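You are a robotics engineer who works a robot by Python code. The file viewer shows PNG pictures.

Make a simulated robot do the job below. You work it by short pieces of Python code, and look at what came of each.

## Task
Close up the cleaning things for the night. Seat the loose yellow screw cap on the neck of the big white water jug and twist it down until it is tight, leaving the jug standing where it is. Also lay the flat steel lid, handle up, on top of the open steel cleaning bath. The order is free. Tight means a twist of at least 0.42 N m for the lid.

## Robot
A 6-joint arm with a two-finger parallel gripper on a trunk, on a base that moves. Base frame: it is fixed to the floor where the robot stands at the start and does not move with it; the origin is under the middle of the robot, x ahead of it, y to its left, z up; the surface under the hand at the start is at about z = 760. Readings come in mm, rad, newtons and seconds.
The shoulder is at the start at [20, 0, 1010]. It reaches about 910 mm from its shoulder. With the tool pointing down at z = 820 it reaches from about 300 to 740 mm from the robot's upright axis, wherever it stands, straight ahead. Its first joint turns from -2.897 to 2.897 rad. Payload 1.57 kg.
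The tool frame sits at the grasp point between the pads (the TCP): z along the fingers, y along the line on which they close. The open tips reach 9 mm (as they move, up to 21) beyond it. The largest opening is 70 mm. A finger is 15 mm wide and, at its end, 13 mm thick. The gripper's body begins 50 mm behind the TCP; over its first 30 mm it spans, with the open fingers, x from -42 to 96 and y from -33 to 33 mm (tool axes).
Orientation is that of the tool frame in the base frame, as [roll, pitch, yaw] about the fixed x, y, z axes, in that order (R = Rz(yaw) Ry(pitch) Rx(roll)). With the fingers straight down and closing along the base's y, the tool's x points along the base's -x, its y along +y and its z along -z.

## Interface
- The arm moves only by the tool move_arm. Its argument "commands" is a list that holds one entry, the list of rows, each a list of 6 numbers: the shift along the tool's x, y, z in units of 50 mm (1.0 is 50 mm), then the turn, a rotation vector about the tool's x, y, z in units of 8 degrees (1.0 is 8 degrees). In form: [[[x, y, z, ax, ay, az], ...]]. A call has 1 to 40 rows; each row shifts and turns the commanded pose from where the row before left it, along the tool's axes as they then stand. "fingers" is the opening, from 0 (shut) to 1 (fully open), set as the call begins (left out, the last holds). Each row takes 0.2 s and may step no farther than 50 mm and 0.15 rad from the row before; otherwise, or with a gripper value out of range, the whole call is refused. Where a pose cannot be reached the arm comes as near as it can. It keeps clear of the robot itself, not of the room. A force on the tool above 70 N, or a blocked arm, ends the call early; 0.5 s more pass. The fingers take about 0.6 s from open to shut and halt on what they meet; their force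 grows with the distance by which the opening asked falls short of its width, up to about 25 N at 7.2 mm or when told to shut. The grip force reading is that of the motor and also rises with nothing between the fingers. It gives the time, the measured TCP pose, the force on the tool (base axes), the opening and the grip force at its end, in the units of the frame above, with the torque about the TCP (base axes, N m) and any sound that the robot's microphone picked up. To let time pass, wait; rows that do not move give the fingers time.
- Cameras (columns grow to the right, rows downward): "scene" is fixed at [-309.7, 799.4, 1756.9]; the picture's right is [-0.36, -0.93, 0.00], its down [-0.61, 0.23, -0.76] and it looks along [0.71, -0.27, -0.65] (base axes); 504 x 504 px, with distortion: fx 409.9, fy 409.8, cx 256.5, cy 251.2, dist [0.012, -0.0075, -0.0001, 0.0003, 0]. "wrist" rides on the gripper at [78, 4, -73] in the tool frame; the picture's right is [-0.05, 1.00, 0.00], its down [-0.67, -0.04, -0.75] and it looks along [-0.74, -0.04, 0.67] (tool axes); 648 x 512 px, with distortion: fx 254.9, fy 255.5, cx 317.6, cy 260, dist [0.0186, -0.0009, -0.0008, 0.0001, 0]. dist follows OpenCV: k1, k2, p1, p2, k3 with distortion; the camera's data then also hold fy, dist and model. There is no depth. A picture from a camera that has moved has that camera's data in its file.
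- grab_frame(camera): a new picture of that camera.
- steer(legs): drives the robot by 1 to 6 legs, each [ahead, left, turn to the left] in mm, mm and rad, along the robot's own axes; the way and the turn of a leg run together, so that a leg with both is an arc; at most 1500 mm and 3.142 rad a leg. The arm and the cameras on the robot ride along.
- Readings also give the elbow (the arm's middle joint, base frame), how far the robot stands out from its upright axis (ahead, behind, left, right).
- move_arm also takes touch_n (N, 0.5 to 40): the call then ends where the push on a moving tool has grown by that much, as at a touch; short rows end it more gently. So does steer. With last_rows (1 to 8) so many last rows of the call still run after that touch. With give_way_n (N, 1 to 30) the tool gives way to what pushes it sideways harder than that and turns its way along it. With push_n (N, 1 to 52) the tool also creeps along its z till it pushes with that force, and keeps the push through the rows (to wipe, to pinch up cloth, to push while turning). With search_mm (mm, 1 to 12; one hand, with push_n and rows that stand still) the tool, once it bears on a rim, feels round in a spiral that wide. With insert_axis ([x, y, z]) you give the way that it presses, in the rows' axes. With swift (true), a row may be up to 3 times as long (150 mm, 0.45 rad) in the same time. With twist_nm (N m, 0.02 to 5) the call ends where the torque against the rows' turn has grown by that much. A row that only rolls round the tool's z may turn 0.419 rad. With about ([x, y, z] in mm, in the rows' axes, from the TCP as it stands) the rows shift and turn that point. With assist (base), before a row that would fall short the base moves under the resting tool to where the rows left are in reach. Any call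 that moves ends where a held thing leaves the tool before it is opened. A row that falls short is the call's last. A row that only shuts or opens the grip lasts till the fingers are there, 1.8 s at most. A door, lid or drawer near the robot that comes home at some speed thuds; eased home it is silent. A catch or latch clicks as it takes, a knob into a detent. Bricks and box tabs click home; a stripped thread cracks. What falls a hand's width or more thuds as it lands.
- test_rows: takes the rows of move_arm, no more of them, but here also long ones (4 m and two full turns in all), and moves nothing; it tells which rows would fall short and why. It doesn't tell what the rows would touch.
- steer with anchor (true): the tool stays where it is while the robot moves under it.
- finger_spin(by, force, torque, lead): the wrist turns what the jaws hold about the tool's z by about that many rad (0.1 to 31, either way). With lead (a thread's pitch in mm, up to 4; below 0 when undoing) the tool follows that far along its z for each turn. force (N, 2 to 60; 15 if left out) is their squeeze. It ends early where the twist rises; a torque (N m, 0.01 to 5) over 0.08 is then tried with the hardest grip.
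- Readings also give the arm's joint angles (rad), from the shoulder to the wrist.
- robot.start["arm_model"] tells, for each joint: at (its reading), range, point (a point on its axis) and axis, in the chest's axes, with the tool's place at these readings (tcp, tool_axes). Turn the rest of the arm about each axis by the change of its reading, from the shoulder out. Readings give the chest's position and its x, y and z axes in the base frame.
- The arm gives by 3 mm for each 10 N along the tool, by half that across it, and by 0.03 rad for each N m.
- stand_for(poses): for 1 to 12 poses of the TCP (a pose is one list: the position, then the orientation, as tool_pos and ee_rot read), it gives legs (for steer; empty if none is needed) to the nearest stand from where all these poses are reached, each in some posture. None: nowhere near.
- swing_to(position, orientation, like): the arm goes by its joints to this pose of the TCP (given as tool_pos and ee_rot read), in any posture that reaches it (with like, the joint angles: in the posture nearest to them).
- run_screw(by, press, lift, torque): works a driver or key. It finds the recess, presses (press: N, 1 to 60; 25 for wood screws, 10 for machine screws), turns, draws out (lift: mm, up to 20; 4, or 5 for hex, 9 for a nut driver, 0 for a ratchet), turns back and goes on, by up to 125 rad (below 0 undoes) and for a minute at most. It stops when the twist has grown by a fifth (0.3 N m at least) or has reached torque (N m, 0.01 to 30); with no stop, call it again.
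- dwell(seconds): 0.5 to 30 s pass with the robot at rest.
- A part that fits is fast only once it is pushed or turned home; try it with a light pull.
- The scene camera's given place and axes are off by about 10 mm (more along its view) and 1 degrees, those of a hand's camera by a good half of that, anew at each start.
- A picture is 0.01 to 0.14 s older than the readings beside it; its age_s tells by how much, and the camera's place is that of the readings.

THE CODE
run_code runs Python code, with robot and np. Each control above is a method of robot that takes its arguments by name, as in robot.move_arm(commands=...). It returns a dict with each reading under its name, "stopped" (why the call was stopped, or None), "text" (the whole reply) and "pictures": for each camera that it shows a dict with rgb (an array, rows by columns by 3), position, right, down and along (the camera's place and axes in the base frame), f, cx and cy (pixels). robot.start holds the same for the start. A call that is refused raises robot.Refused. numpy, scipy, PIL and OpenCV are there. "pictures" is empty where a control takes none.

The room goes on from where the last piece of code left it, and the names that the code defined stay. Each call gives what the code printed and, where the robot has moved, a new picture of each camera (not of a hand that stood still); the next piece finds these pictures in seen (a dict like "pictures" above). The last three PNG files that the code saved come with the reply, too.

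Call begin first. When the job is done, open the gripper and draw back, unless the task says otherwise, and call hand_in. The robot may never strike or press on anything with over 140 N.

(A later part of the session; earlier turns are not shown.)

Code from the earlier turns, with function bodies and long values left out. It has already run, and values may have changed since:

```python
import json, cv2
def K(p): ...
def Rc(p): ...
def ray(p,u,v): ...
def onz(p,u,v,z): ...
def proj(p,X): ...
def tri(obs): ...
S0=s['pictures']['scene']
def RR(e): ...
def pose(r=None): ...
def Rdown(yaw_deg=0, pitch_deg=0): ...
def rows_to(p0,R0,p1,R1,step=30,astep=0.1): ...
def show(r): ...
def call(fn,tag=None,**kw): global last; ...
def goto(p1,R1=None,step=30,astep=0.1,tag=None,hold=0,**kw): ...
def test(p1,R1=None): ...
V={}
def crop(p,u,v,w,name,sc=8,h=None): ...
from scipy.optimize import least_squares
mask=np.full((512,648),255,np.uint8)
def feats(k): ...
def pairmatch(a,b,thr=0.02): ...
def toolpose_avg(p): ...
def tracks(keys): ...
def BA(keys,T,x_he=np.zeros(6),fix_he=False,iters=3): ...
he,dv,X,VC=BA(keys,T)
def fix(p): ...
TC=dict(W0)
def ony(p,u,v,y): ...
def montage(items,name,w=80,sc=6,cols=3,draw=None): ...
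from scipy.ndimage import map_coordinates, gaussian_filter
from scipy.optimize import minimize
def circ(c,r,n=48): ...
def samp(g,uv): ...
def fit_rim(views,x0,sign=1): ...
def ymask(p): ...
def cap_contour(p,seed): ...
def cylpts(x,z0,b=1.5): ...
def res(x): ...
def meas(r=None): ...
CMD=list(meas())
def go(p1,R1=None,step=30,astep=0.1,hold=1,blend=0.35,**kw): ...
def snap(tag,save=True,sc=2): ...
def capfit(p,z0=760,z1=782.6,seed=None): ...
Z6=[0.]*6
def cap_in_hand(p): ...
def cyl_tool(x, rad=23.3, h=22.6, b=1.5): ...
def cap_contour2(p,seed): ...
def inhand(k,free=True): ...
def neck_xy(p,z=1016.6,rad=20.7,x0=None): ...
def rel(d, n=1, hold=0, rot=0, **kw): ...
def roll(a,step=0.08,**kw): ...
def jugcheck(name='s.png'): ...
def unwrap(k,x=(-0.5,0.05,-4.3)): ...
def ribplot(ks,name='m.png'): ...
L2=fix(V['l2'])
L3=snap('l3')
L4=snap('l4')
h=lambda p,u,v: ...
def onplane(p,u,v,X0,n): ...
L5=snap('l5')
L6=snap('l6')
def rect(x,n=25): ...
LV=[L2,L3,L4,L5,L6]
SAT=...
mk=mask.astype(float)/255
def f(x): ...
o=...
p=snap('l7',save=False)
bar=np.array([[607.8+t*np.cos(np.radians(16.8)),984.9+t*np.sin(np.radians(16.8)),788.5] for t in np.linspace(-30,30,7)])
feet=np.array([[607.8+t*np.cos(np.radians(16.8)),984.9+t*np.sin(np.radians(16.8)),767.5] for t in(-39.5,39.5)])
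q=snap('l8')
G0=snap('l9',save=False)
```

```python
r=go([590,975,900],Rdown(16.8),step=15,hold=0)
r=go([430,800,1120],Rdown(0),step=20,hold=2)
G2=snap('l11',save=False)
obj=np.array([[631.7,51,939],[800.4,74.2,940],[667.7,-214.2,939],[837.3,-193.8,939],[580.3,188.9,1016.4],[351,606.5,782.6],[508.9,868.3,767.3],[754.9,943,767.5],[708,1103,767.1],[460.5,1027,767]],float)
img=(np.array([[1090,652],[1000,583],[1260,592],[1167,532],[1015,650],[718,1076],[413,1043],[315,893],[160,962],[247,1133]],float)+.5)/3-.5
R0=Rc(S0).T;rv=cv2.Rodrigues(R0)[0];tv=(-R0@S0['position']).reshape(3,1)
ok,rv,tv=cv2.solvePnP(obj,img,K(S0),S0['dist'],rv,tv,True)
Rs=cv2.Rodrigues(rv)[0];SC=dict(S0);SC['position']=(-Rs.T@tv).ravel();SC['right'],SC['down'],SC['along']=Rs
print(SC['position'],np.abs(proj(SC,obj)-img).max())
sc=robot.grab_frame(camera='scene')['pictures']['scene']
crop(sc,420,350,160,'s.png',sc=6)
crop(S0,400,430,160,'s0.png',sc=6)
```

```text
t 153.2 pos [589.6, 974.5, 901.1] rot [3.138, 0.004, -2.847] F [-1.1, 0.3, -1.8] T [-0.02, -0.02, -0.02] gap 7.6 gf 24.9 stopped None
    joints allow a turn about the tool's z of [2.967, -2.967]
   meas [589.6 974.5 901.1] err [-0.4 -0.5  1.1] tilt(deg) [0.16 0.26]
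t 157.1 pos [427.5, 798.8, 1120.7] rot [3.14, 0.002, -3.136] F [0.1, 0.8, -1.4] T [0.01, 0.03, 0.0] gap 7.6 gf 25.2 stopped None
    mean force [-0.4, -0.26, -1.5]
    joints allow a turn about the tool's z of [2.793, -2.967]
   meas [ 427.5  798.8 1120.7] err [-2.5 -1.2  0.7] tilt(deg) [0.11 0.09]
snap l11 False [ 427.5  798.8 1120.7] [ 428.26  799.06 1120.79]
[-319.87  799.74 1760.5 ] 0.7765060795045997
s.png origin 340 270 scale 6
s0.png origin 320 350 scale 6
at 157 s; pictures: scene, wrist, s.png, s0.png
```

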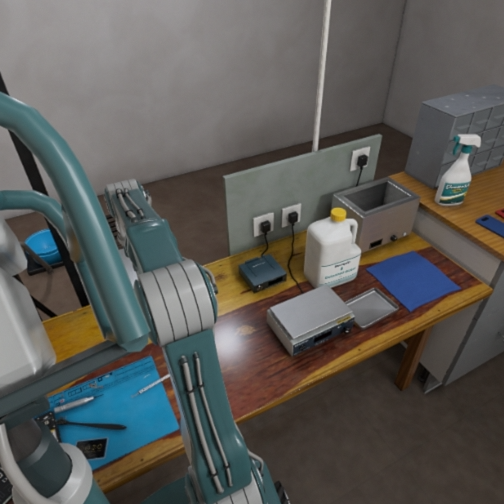

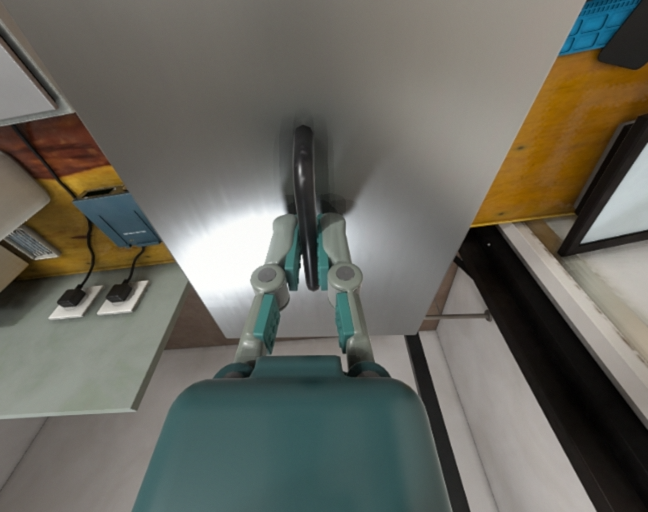

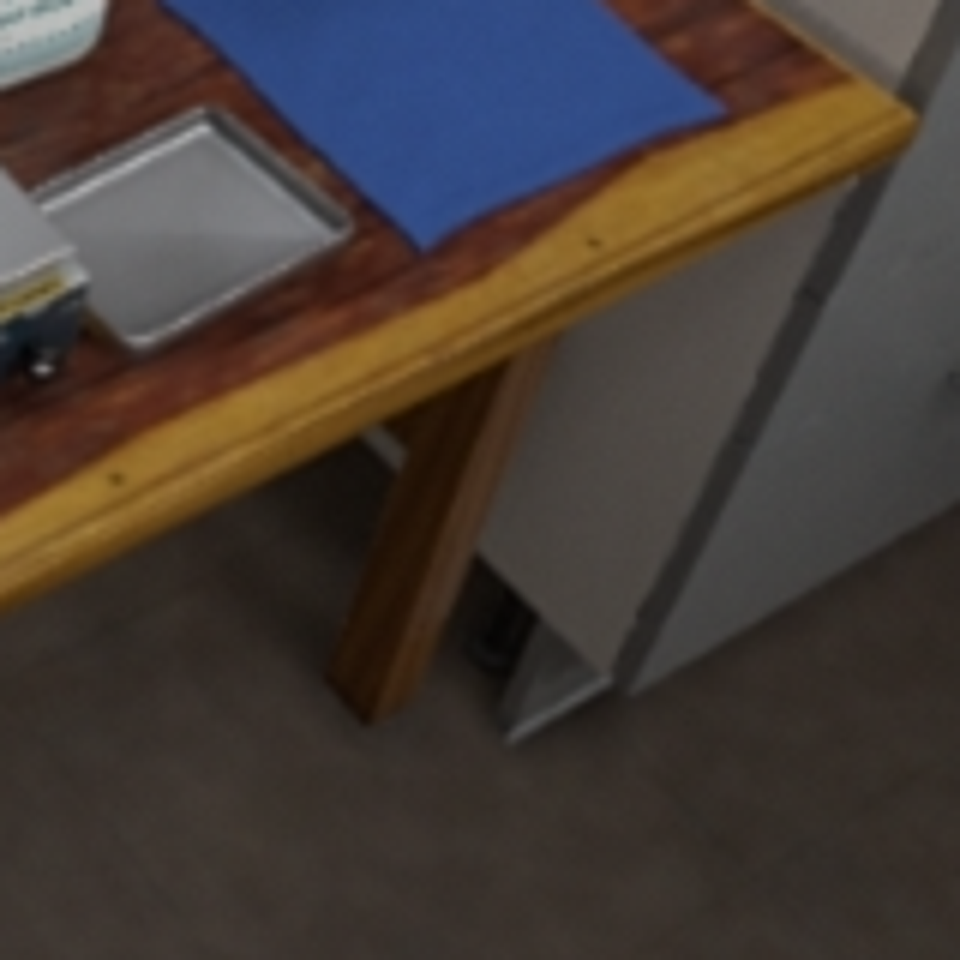

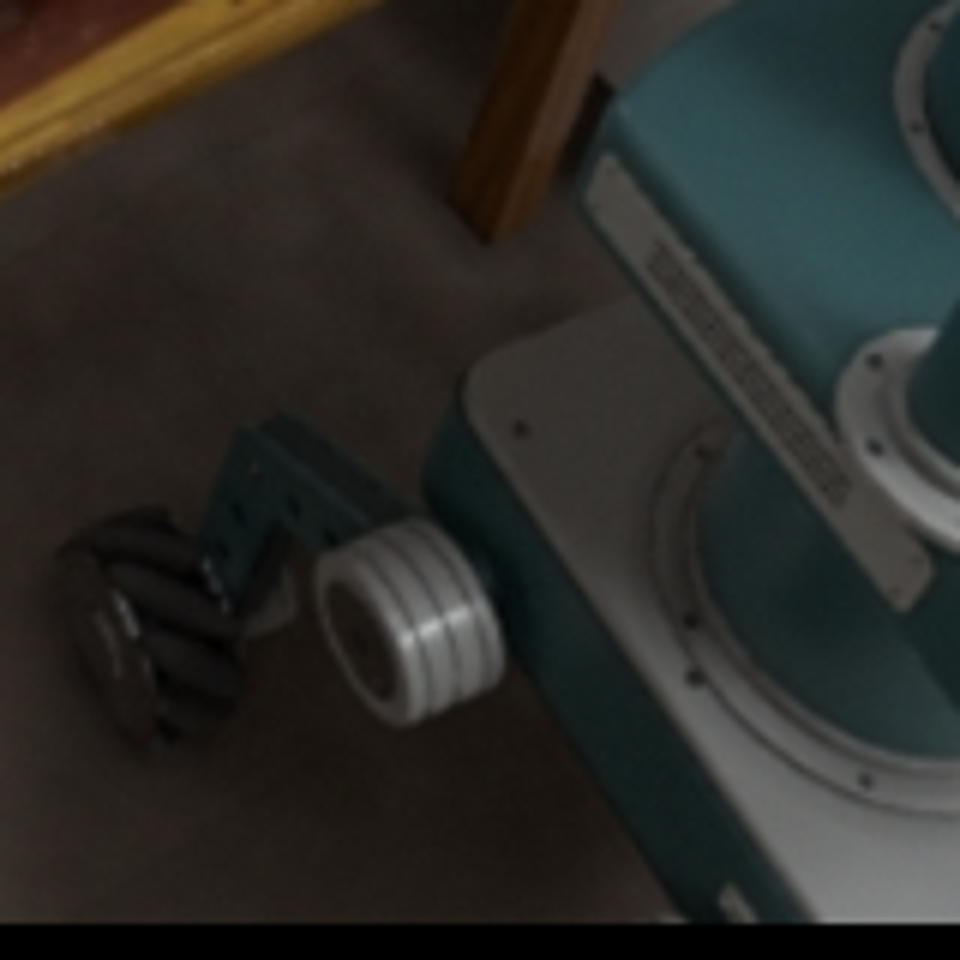

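```python
for nm,(u,v) in dict(leg1=(370,724),leg2=(326,682),leg3=(416,700),cab=(510,743)).items(): print(nm,onz(SC,340+u/6-.5,270+v/6-.5,0))
print('cab door',onz(SC,340+628/6-.5,270+697/6-.5,100))
print('wheel hub',onz(SC,320+115/6-.5,350+640/6-.5,76))
r=call('steer',legs=[[80,-700,0]])
print(r['text']);CMD[:]=pose()
G3=snap('b1')
```

```text
leg1 [ 439.95 -207.51    0.  ]
leg2 [ 483.74 -197.53    0.  ]
leg3 [ 444.51 -254.38    0.  ]
cab [ 386.85 -299.24    0.  ]
cab door [ 346.19 -343.59  100.  ]
wheel hub [252.89 245.68  76.  ]
t 161.6 pos [508.7, 93.2, 1121.5] rot [3.141, 0.004, -3.128] F [-0.5, 0.0, -1.7] T [-0.02, 0.0, 0.01] gap 7.6 gf 24.7 stopped None
t: 161.6
tool_pos: [508.7, 93.2, 1121.5]
ee_rot: [3.141, 0.004, -3.128]
contact_force: [-0.5, 0.0, -1.7]
wrist_torque: [-0.02, 0.0, 0.01]
finger_gap: 7.6
grasp_force: 24.7
joint angles: [-0.093, 0.229, 0.0, 1.56, 0.002, 1.347, 0.082]
elbow: [148.3, 55.8, 1355.0]
robot x, y, heading: [12.5, 48.5, 0.001]
stands out: [539.0, 336.0, 317.0, 318.0]
chest position: [12.7, 47.3, 1008.6]
chest axes: [[1.0, 0.0039, -0.0012], [-0.0039, 1.0, -0.0001], [0.0012, 0.0001, 1.0]]
snap b1 False [ 508.7   93.2 1121.5] [ 509.23   93.8  1121.19]
at 162 s; pictures: scene, wrist, b1.png
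```

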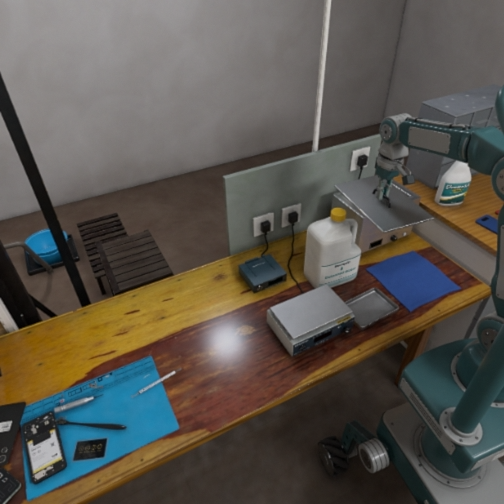

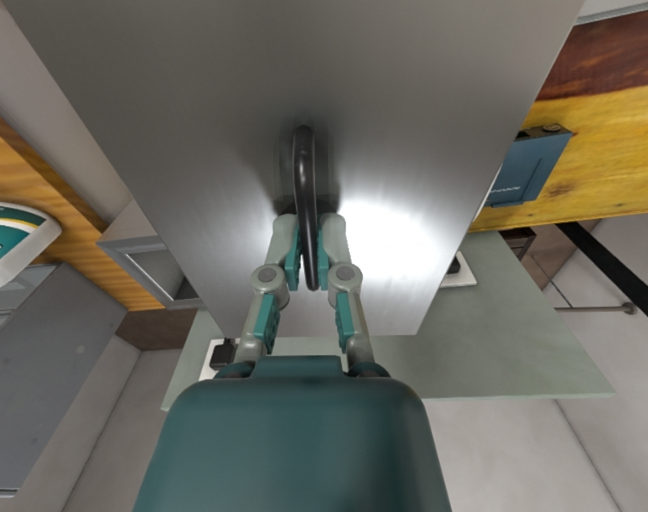

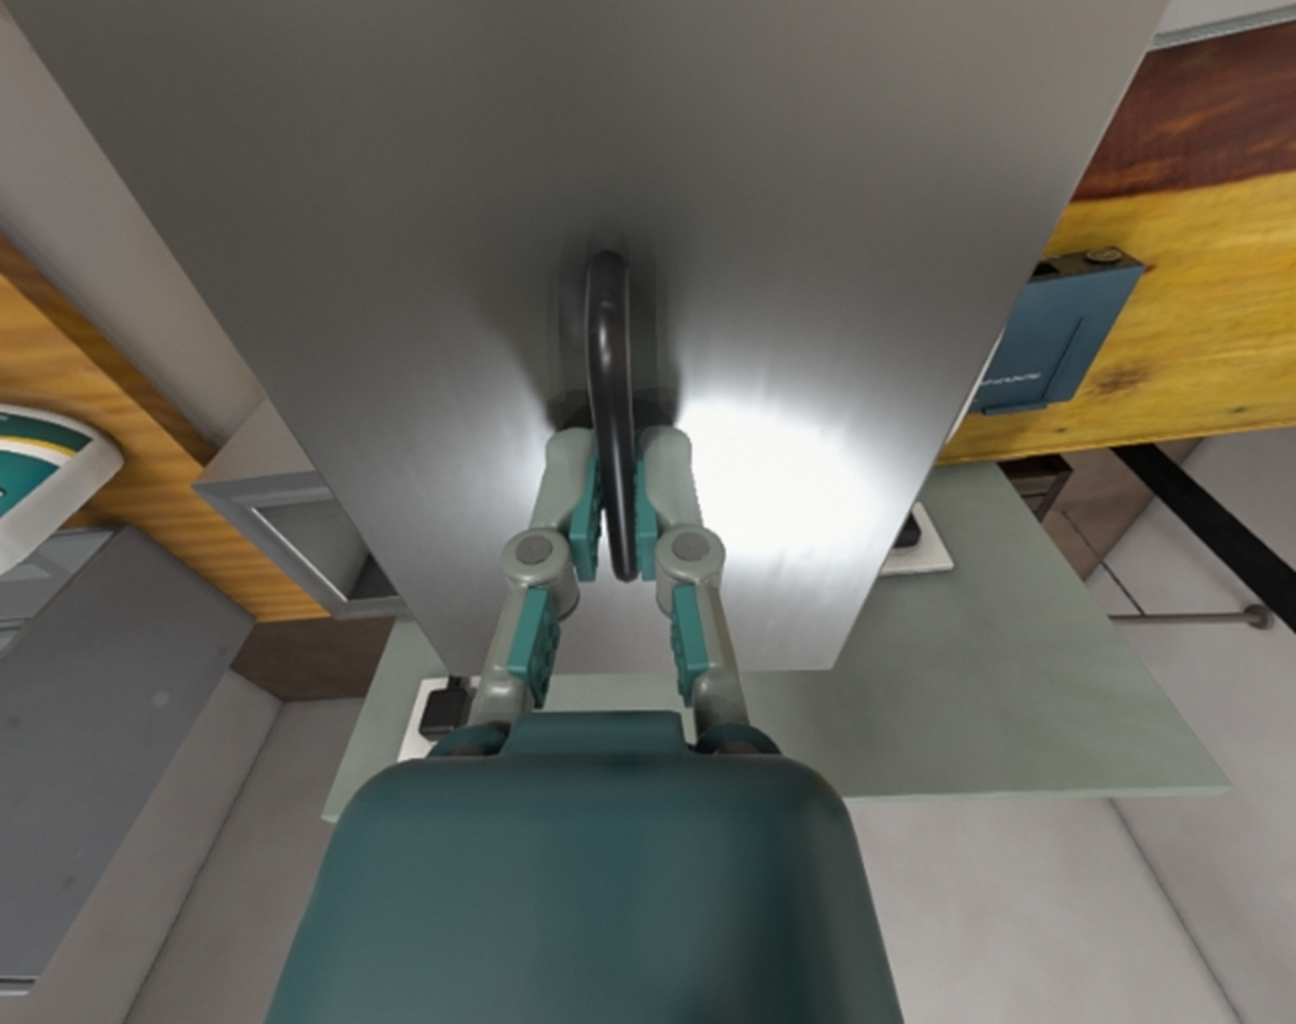

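```python
r=call('steer',legs=[[45,-10,0]]);print(r['robot x, y, heading'])
CMD[:]=pose()
r=go([450,-60,1100],Rdown(-82.6),step=15,astep=0.08,hold=2)
G4=snap('b2')
BO=np.array([[631.7,51.1,939.5],[800.4,74.2,939.5],[837.3,-193.8,939.5],[667.7,-214.2,939.5]])
BI=np.array([[661.5,27.5,940],[780,43,940],[807.7,-169.4,940],[687.5,-182.6,940]])
def poly(P,n=12): return np.vstack([P[i]+(P[(i+1)%len(P)]-P[i])*t for i in range(len(P)) for t in np.arange(n)/n])
montage([('b2',G4,BO.mean(0))],'m.png',w=300,sc=4,cols=1,draw=[poly(BO),poly(BI)])
test([734.3,-70.7,1010],Rdown(-82.6))
```

```text
t 163.1 pos [552.9, 80.5, 1121.5] rot [3.139, 0.004, -3.128] F [0.2, -0.1, -2.0] T [0.0, -0.03, -0.03] gap 7.6 gf 25.2 stopped None
[57.3, 37.2, 0.006]
t 167.3 pos [450.2, -58.1, 1099.8] rot [-3.134, -0.001, 1.705] F [0.5, 0.5, -2.5] T [-0.02, 0.0, 0.0] gap 7.6 gf 25.0 stopped None
    mean force [-0.08, -0.3, -2.06]
    joints allow a turn about the tool's z of [1.745, -4.189]
   meas [ 450.2  -58.1 1099.8] err [ 0.2  1.9 -0.2] tilt(deg) [-0.44 -0.  ]
snap b2 False [ 450.2  -58.1 1099.8] [ 450.89  -57.92 1099.78]
every row is in reach
at 167 s; pictures: scene, wrist, b2.png, m.png
```

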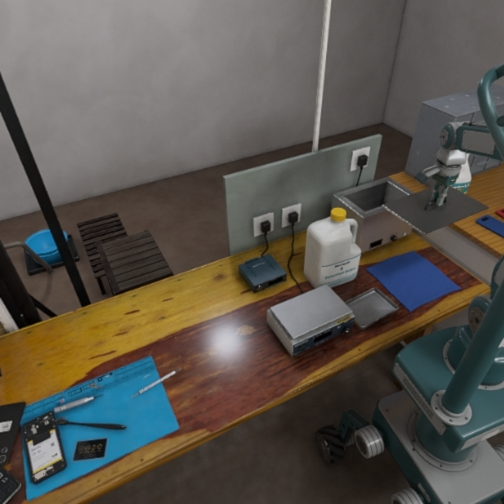

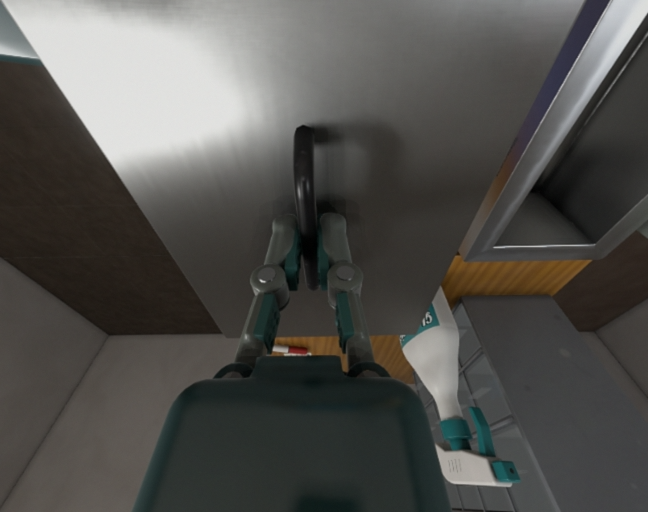

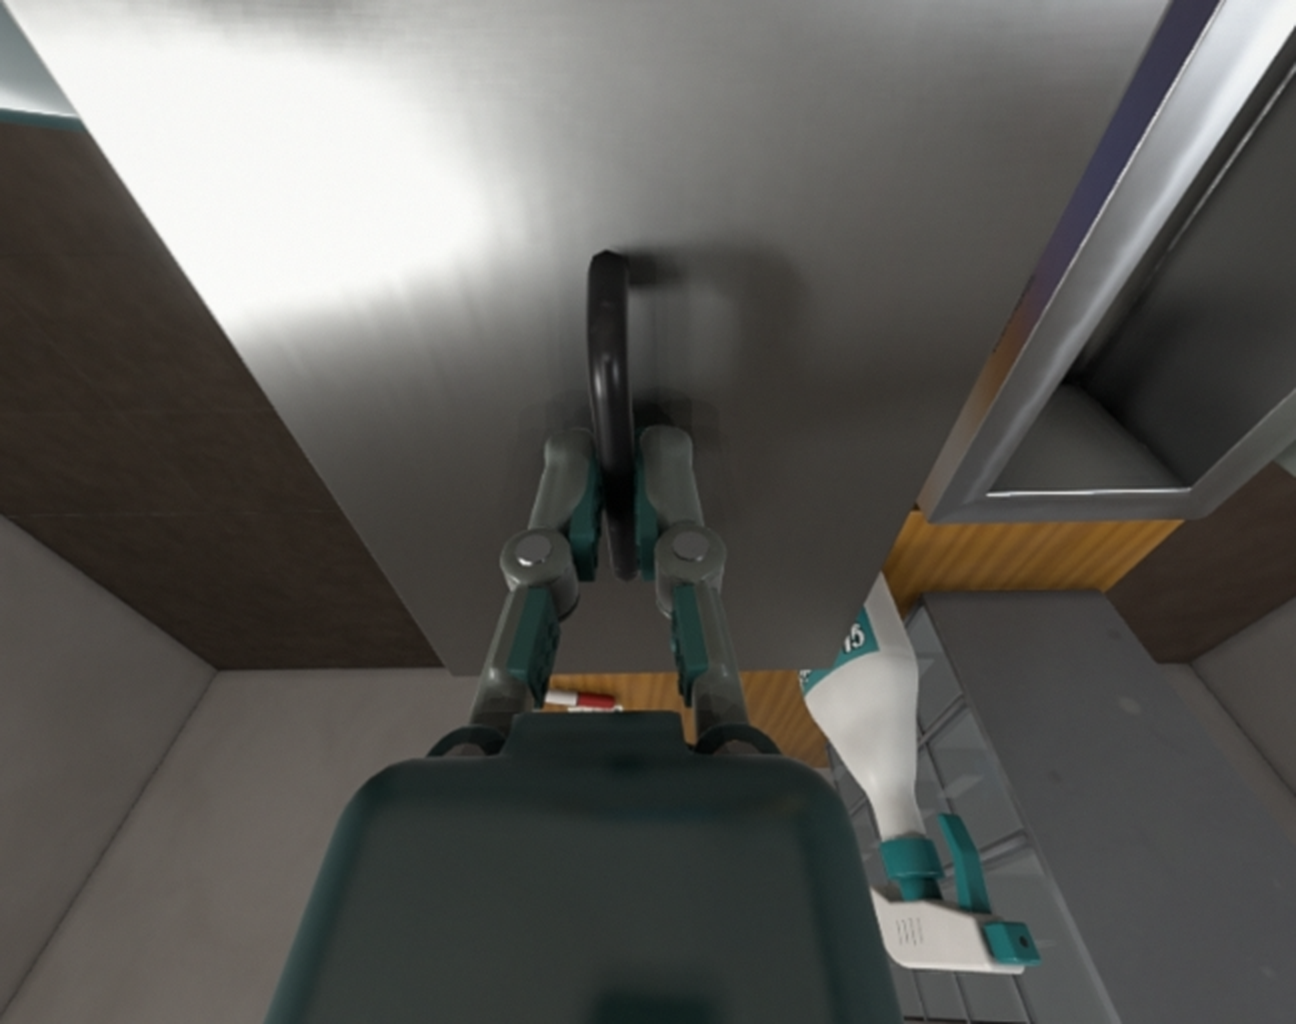

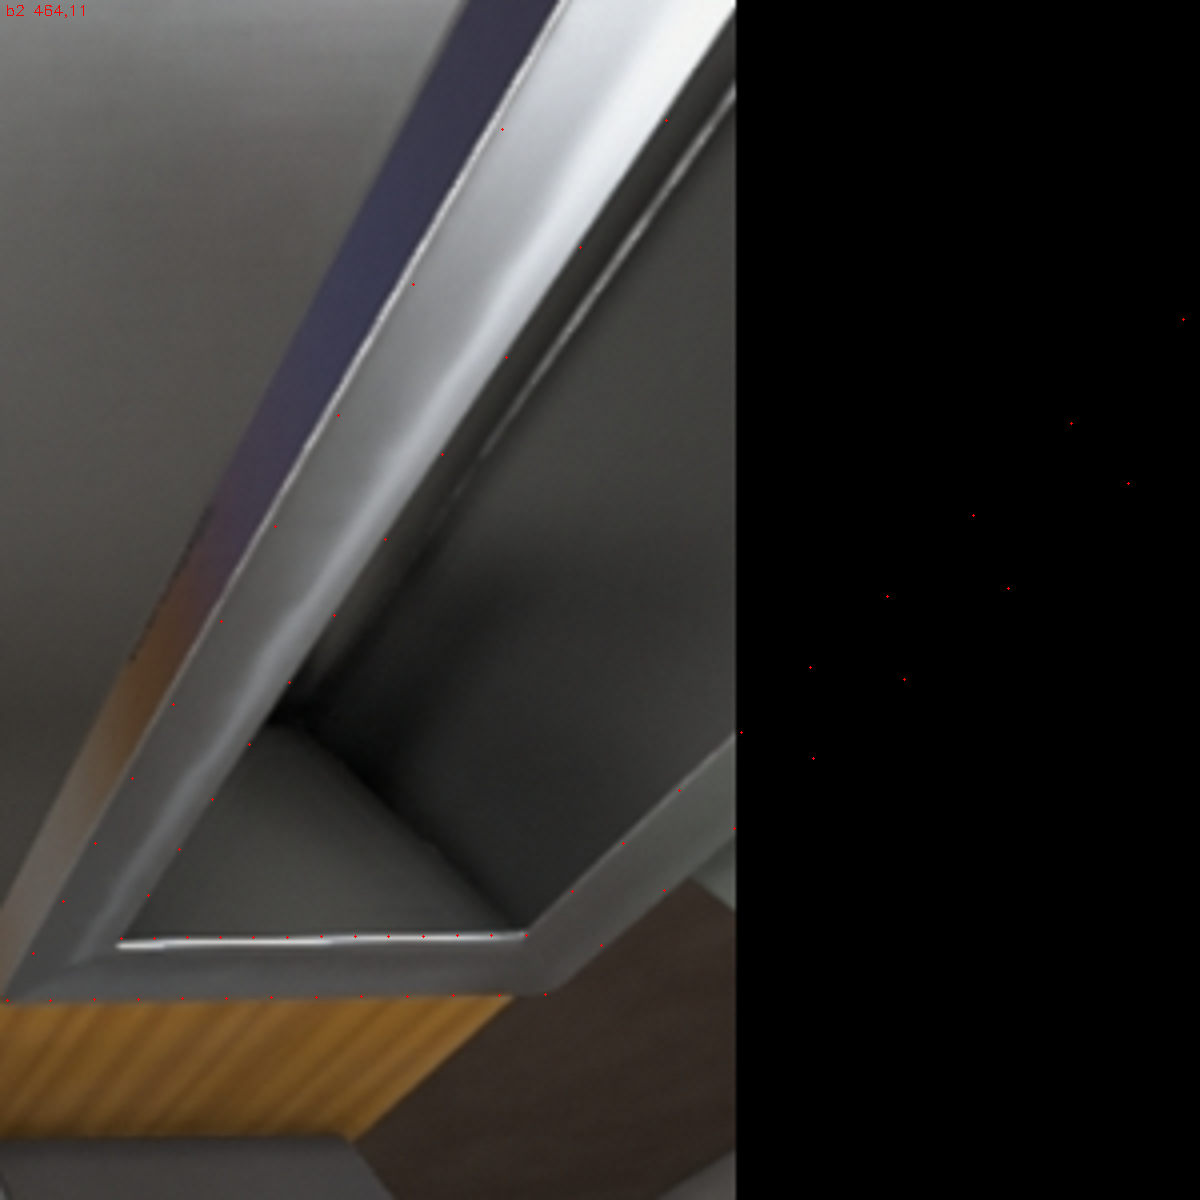

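```python
print('plug',tri([(VC['w0'],329,333),h(VC['a3'],471,655),h(VC['a4'],281,655)]),'socket',tri([h(VC['a3'],529,621),(VC['w0'],348,316.5)]))
print('cable',tri([h(VC['a3'],503,560),(VC['w0'],329,292)]))
def lid_in_hand(k,z=26.2):
    g=V[k]['rgb'].astype(float);g=np.stack([gaussian_filter(g[...,i],.6) for i in range(3)])
    out=[]
    for sgn in(-1,1):
        pts=[]
        for x in np.arange(-60,70,6.):
            ys=sgn*np.arange(78,90,.1);P=np.c_[np.full(len(ys),x),ys,np.full(len(ys),z)];uv=proj(TC,P)
            if uv[:,1].min()<2 or uv[:,0].min()<2: continue
            d=sum(np.abs(np.gradient(samp(c,uv))) for c in g);pts.append((x,ys[np.argmax(gaussian_filter(d,2))]))
        pts=np.array(pts);o=least_squares(lambda a:a[0]+a[1]*pts[:,0]-pts[:,1],[sgn*84,0],loss='soft_l1',f_scale=.2).x;out.append(o)
    print(k,'edges',[ (round(o[0],2),round(np.degrees(o[1]),2)) for o in out])
for k in['l9','l10','b1','b2']: lid_in_hand(k)
print([onz(TC,u/2-.25,v/2-.25,26.2) for u,v in[(451,676),(833,669),(606,250)]])
print(G0['tR'].T@(np.array([607.8,984.9,767.5])-G0['tp']))
```

```text
plug (array([ 851.56,  -73.06, 1029.45]), [0.4, 1.0, 0.6]) socket (array([862.51, -30.39, 985.35]), [0.3, 0.3])
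cable (array([872.17, -70.29, 909.  ]), [2.1, 2.1])
l9 edges [(np.float64(-82.62), np.float64(0.28)), (np.float64(82.81), np.float64(-0.26))]
l10 edges [(np.float64(-82.73), np.float64(0.19)), (np.float64(82.8), np.float64(-0.19))]
b1 edges [(np.float64(-82.86), np.float64(0.13)), (np.float64(82.5), np.float64(0.57))]
b2 edges [(np.float64(-83.15), np.float64(0.44)), (np.float64(85.67), np.float64(3.57))]
[array([-131.21,  -83.78,   26.2 ]), array([-129.13,   83.5 ,   26.2 ]), array([42.53,  0.38, 26.2 ])]
[ 1.28 -0.37 26.16]
at 167 s; pictures: none, as the robot has not moved
```

```python
BC=(BO.mean(0)+BI.mean(0))/2;RB=Rdown(-82.5)
TB=BC[:2]-(RB@np.array([0.9,-0.1,0]))[:2];print(BC,TB)
r=go([620,-72,1060],RB,step=15,hold=0)
r=go([*TB,1010],RB,step=10,hold=2)
r=go([*TB,988],RB,step=5,hold=2,touch_n=3)
G5=snap('b3')
def lidP(t,R): return (np.array([[-129,-83,26.2],[-129,83,26.2],[131,83,26.2],[131,-83,26.2]])@R.T+t)
print(lidP(G5['tp'],G5['tR']))
def sceneview(name='s.png',P=None):
    sc=robot.grab_frame(camera='scene')['pictures']['scene'];q=dict(SC);q['rgb']=sc['rgb']
    montage([('scene',q,BC)],name,w=120,sc=8,cols=1,draw=P)
sceneview(P=[poly(BO)])
```

```text
[734.22 -70.53 939.75] [734.44 -71.4 ]
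t 170.2 pos [620.2, -71.5, 1060.1] rot [-3.137, 0.003, 1.698] F [-0.2, -0.1, -3.4] T [0.02, 0.05, 0.02] gap 7.6 gf 24.2 stopped None
    joints allow a turn about the tool's z of [1.745, -4.189]
   meas [ 620.2  -71.5 1060.1] err [0.2 0.5 0.1] tilt(deg) [-0.24 -0.2 ]
t 173.3 pos [734.6, -71.6, 1011.6] rot [3.137, 0.001, 1.696] F [0.8, 0.4, -2.2] T [0.03, -0.02, 0.01] gap 7.6 gf 25.6 stopped None
    mean force [0.3, 0.35, -1.79]
    joints allow a turn about the tool's z of [1.745, -4.189]
   meas [ 734.6  -71.6 1011.6] err [ 0.16 -0.2   1.6 ] tilt(deg) [ 0.27 -0.02]
t 174.9 pos [733.6, -71.6, 987.1] rot [3.138, -0.001, 1.707] F [-0.1, -1.1, -2.4] T [-0.05, -0.02, -0.02] gap 7.6 gf 24.8 stopped None
    mean force [0.4, -0.19, -2.27]
    joints allow a turn about the tool's z of [1.745, -4.189]
   meas [733.6 -71.6 987.1] err [-0.84 -0.2  -0.9 ] tilt(deg) [0.2  0.08]
snap b3 False [733.6 -71.6 987.1] [734.25 -71.31 987.39]
[[ 669.5  -210.29  960.77]
 [ 833.98 -187.91  961.4 ]
 [ 798.92   69.72  961.62]
 [ 634.44   47.33  960.98]]
at 175 s; pictures: scene, wrist, b3.png, s.png
```

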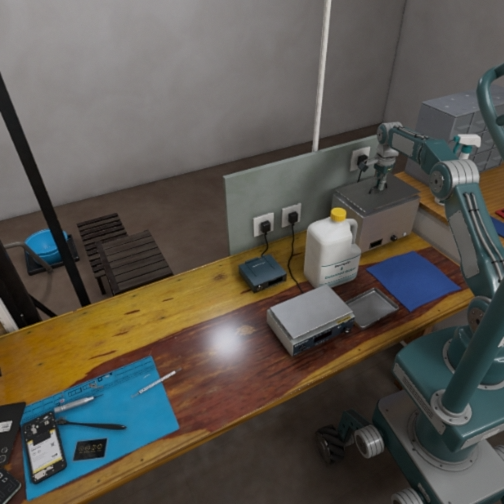

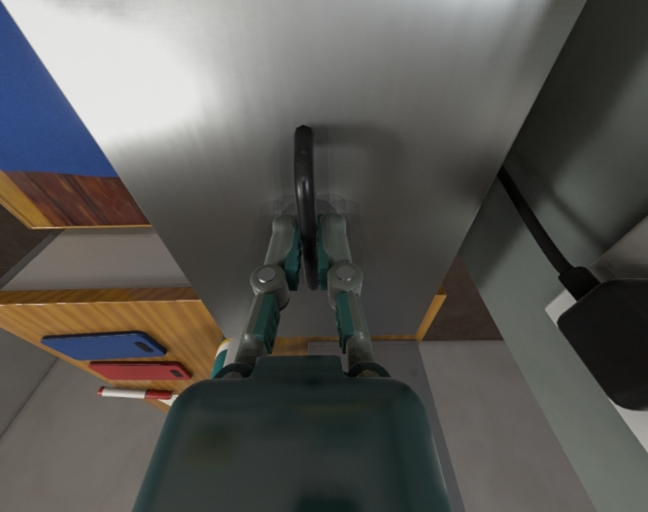

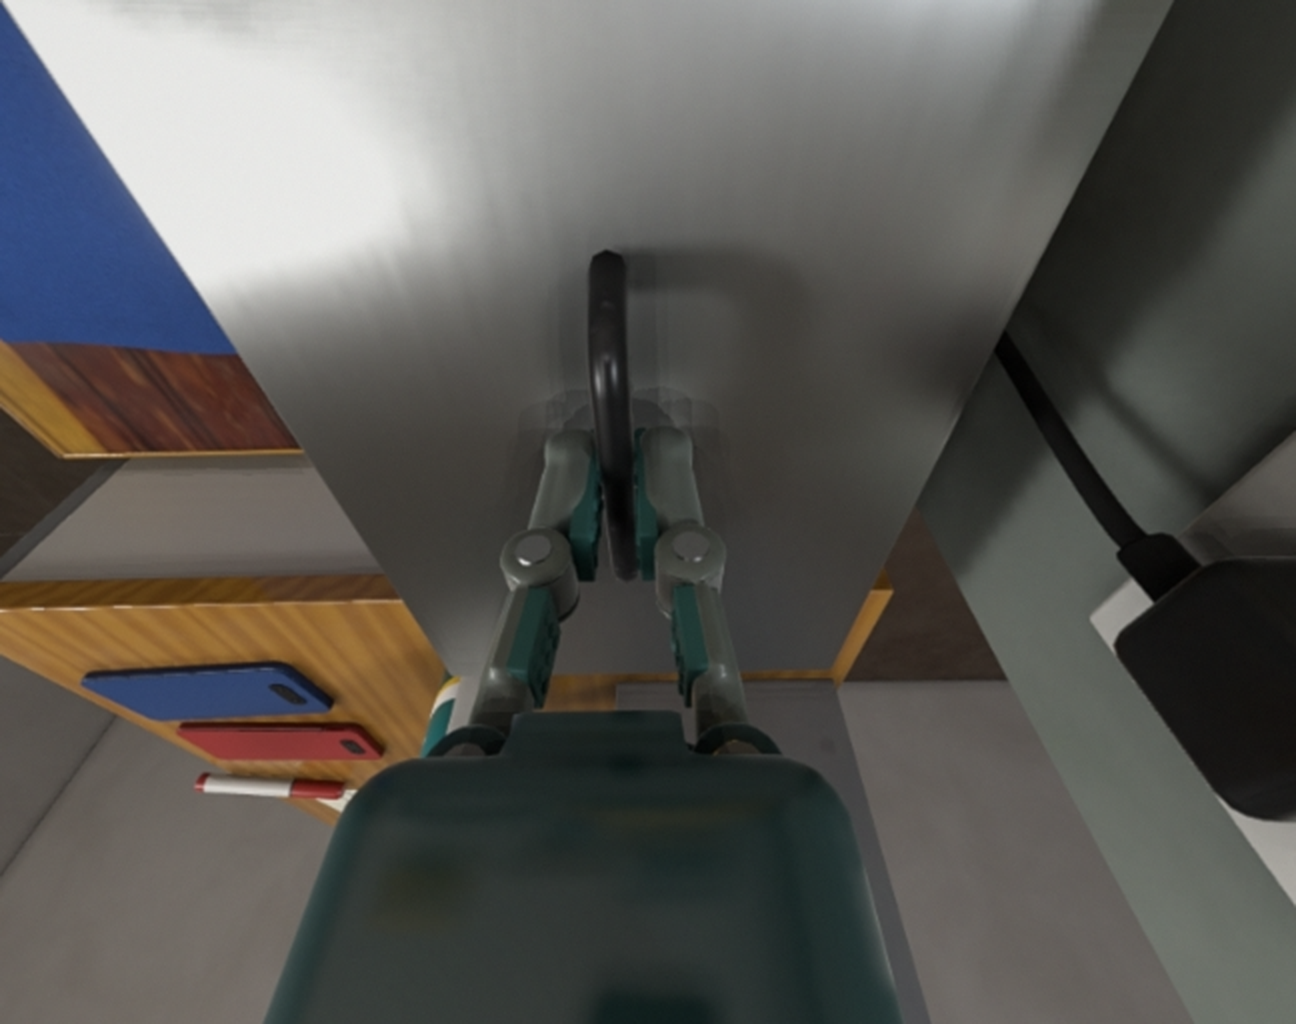

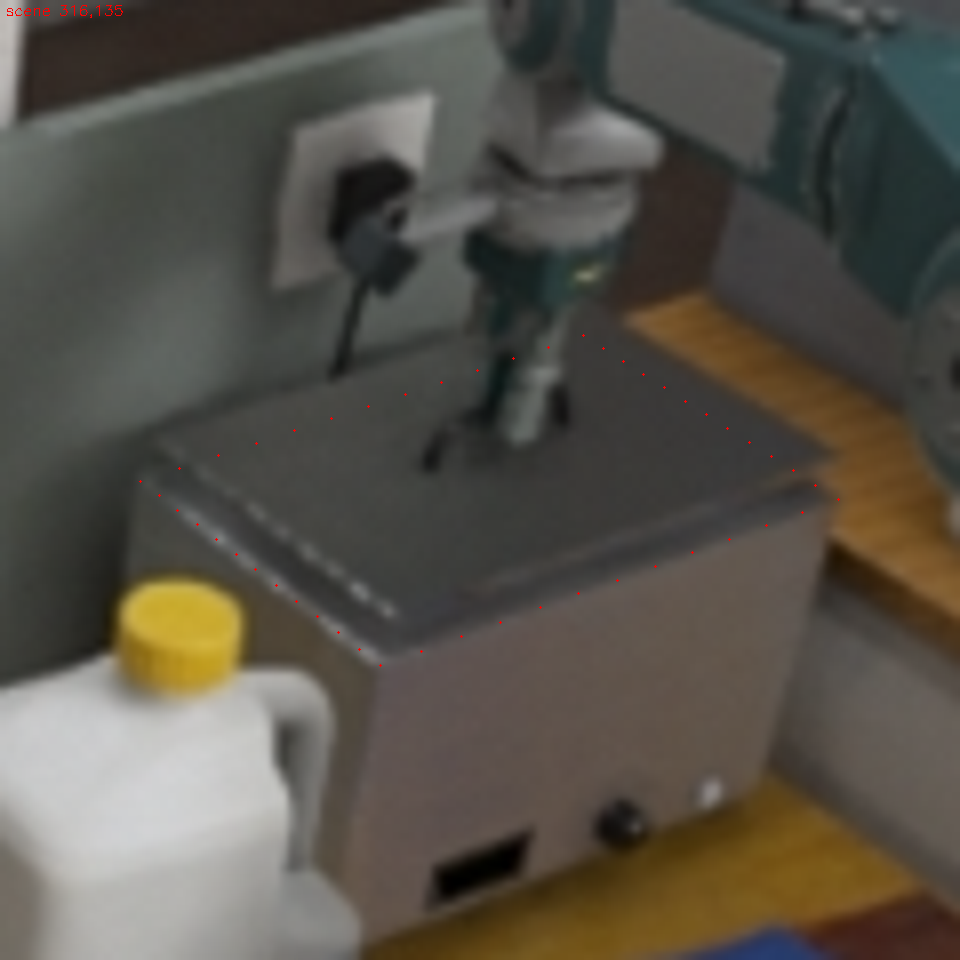

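```python
r=go([*TB,962],RB,step=1.0,hold=0,touch_n=4.5)
r=call('dwell',seconds=0.8)
G6=snap('b4');print(lidP(G6['tp'],G6['tR']))
sceneview()
```

```text
t 179.2 pos [734.3, -71.5, 972.2] rot [3.138, -0.001, 1.707] F [-1.1, -0.1, -0.5] T [-0.02, -0.02, -0.04] gap 7.6 gf 25.1 stopped stopped in row 19: the force on the tool changed by as much as was asked; the commanded pose now lies on the row's line, as far along as the tool got
    joints allow a turn about the tool's z of [1.745, -4.189]
    stopped in row 19 the force on the tool changed by as much as was asked; the commanded pose now lies on the row's line, as far along as the tool got
   meas [734.3 -71.5 972.2] err [-0.14 -0.1  10.2 ] tilt(deg) [0.2  0.08]
t 180.0 pos [734.3, -71.6, 972.2] rot [3.138, -0.001, 1.707] F [-0.9, 0.0, -1.6] T [0.01, -0.02, -0.02] gap 7.6 gf 24.6 stopped None
    mean force [-0.41, 0.29, -1.49]
snap b4 False [734.3 -71.6 972.2] [734.82 -71.65 972.77]
[[ 669.88 -210.57  946.32]
 [ 834.39 -188.4   946.88]
 [ 799.67   69.27  946.82]
 [ 635.16   47.1   946.27]]
at 180 s; pictures: scene, wrist, b4.png, s.png
```

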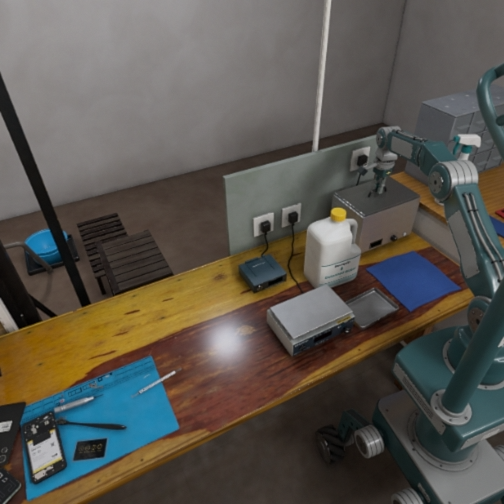

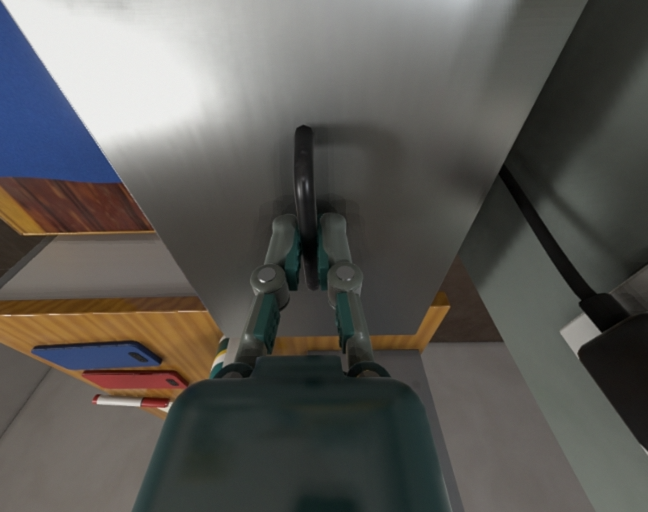

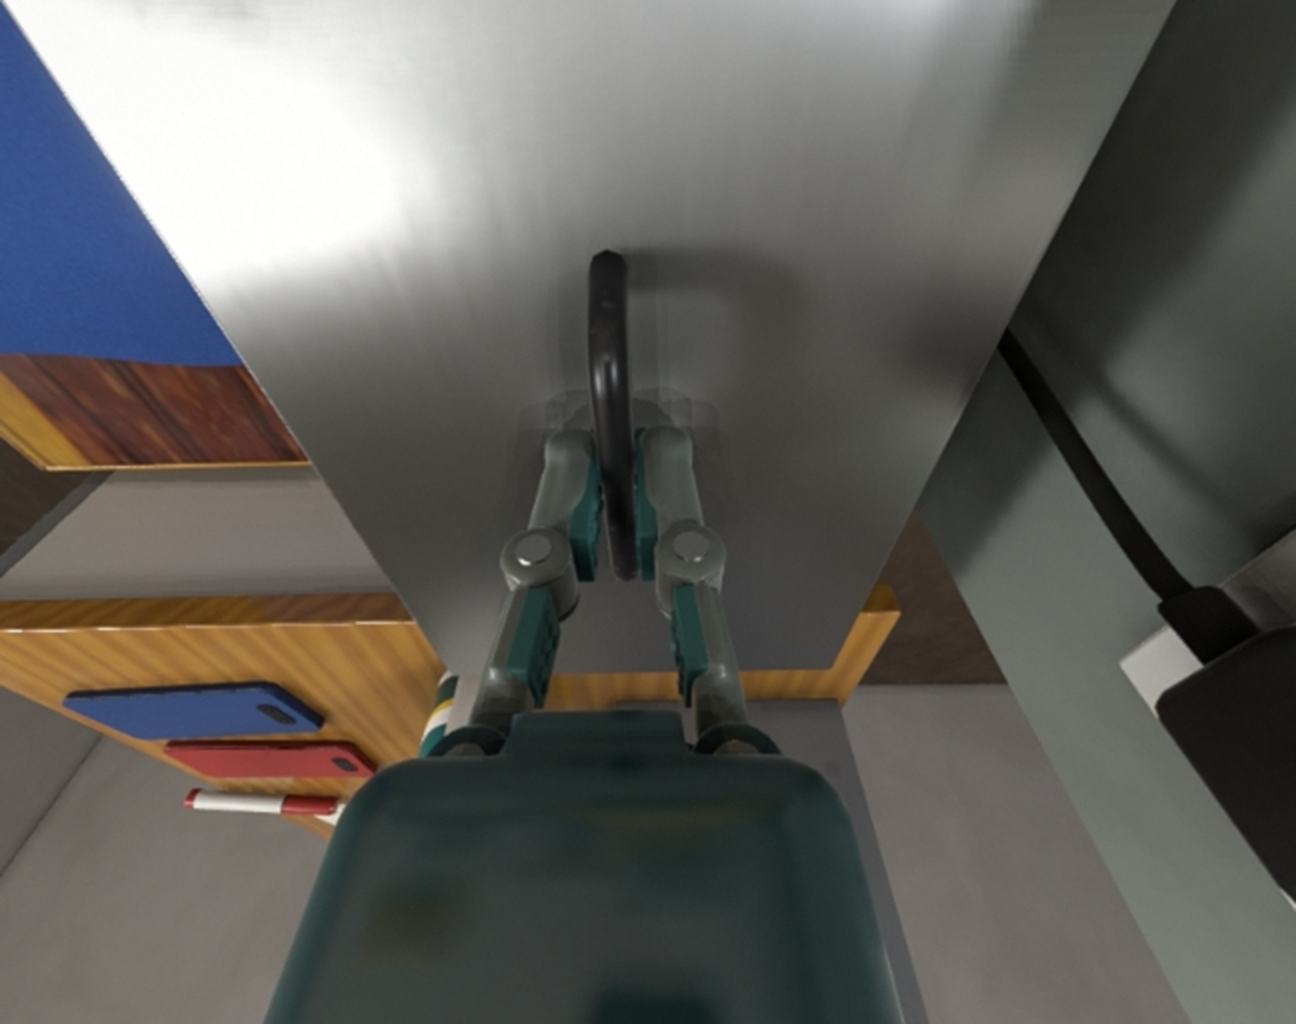

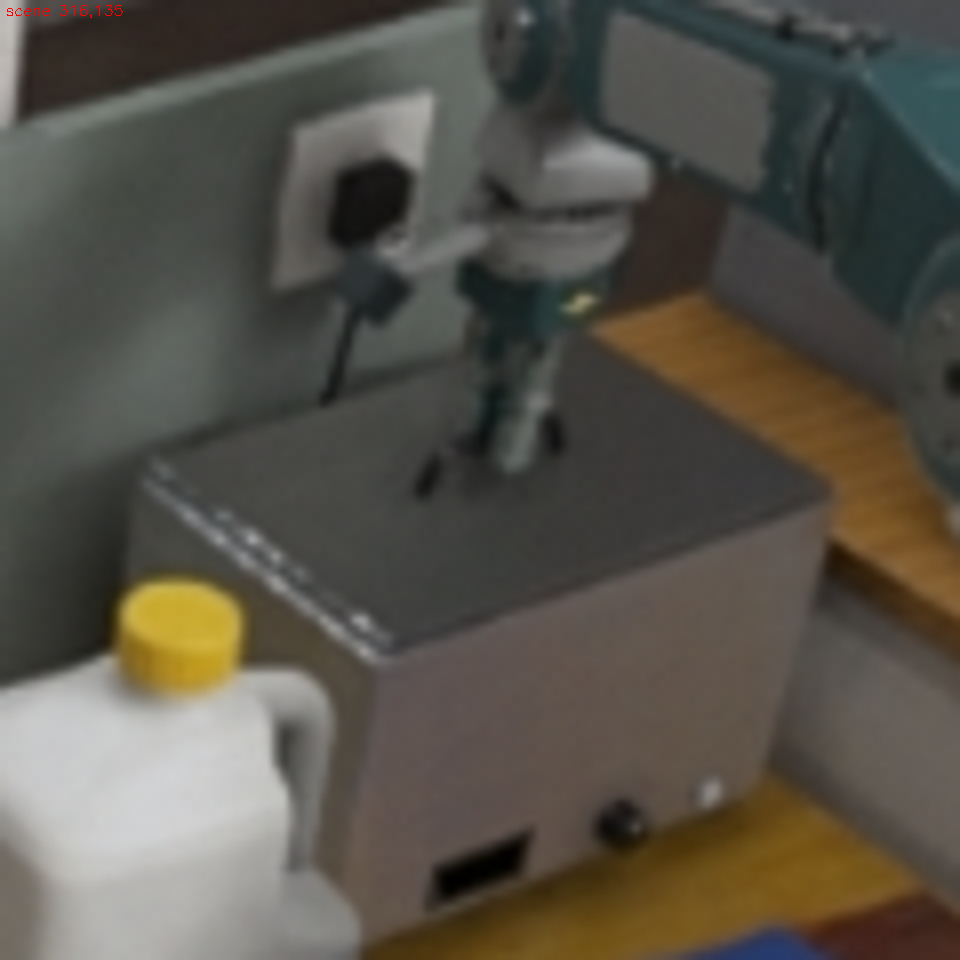

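```python
CMD[1]=RB
for i in range(3):
    r=rel([0,0,-1.2],hold=3)
G7=snap('b5')
sceneview()
```

```text
t 180.8 pos [734.4, -71.3, 972.2] rot [3.138, -0.001, 1.707] F [1.6, 0.6, 1.7] T [0.01, -0.01, -0.01] gap 7.6 gf 25.4 stopped None
    mean force [0.06, 0.05, 1.22]
    joints allow a turn about the tool's z of [1.745, -4.189]
t 181.7 pos [734.4, -71.4, 972.2] rot [3.138, -0.001, 1.707] F [0.3, -0.2, 3.2] T [0.08, 0.0, 0.01] gap 7.6 gf 24.9 stopped None
    mean force [-0.02, -0.72, 3.57]
    joints allow a turn about the tool's z of [1.745, -4.189]
t 182.6 pos [734.4, -71.4, 972.2] rot [3.135, 0.002, 1.705] F [0.2, 1.4, 6.8] T [0.05, -0.02, 0.02] gap 7.6 gf 25.1 stopped None
    mean force [0.39, 0.77, 6.78]
    joints allow a turn about the tool's z of [1.745, -4.189]
snap b5 False [734.4 -71.4 972.2] [734.79 -70.84 973.42]
at 183 s; pictures: scene, wrist, b5.png, s.png
```

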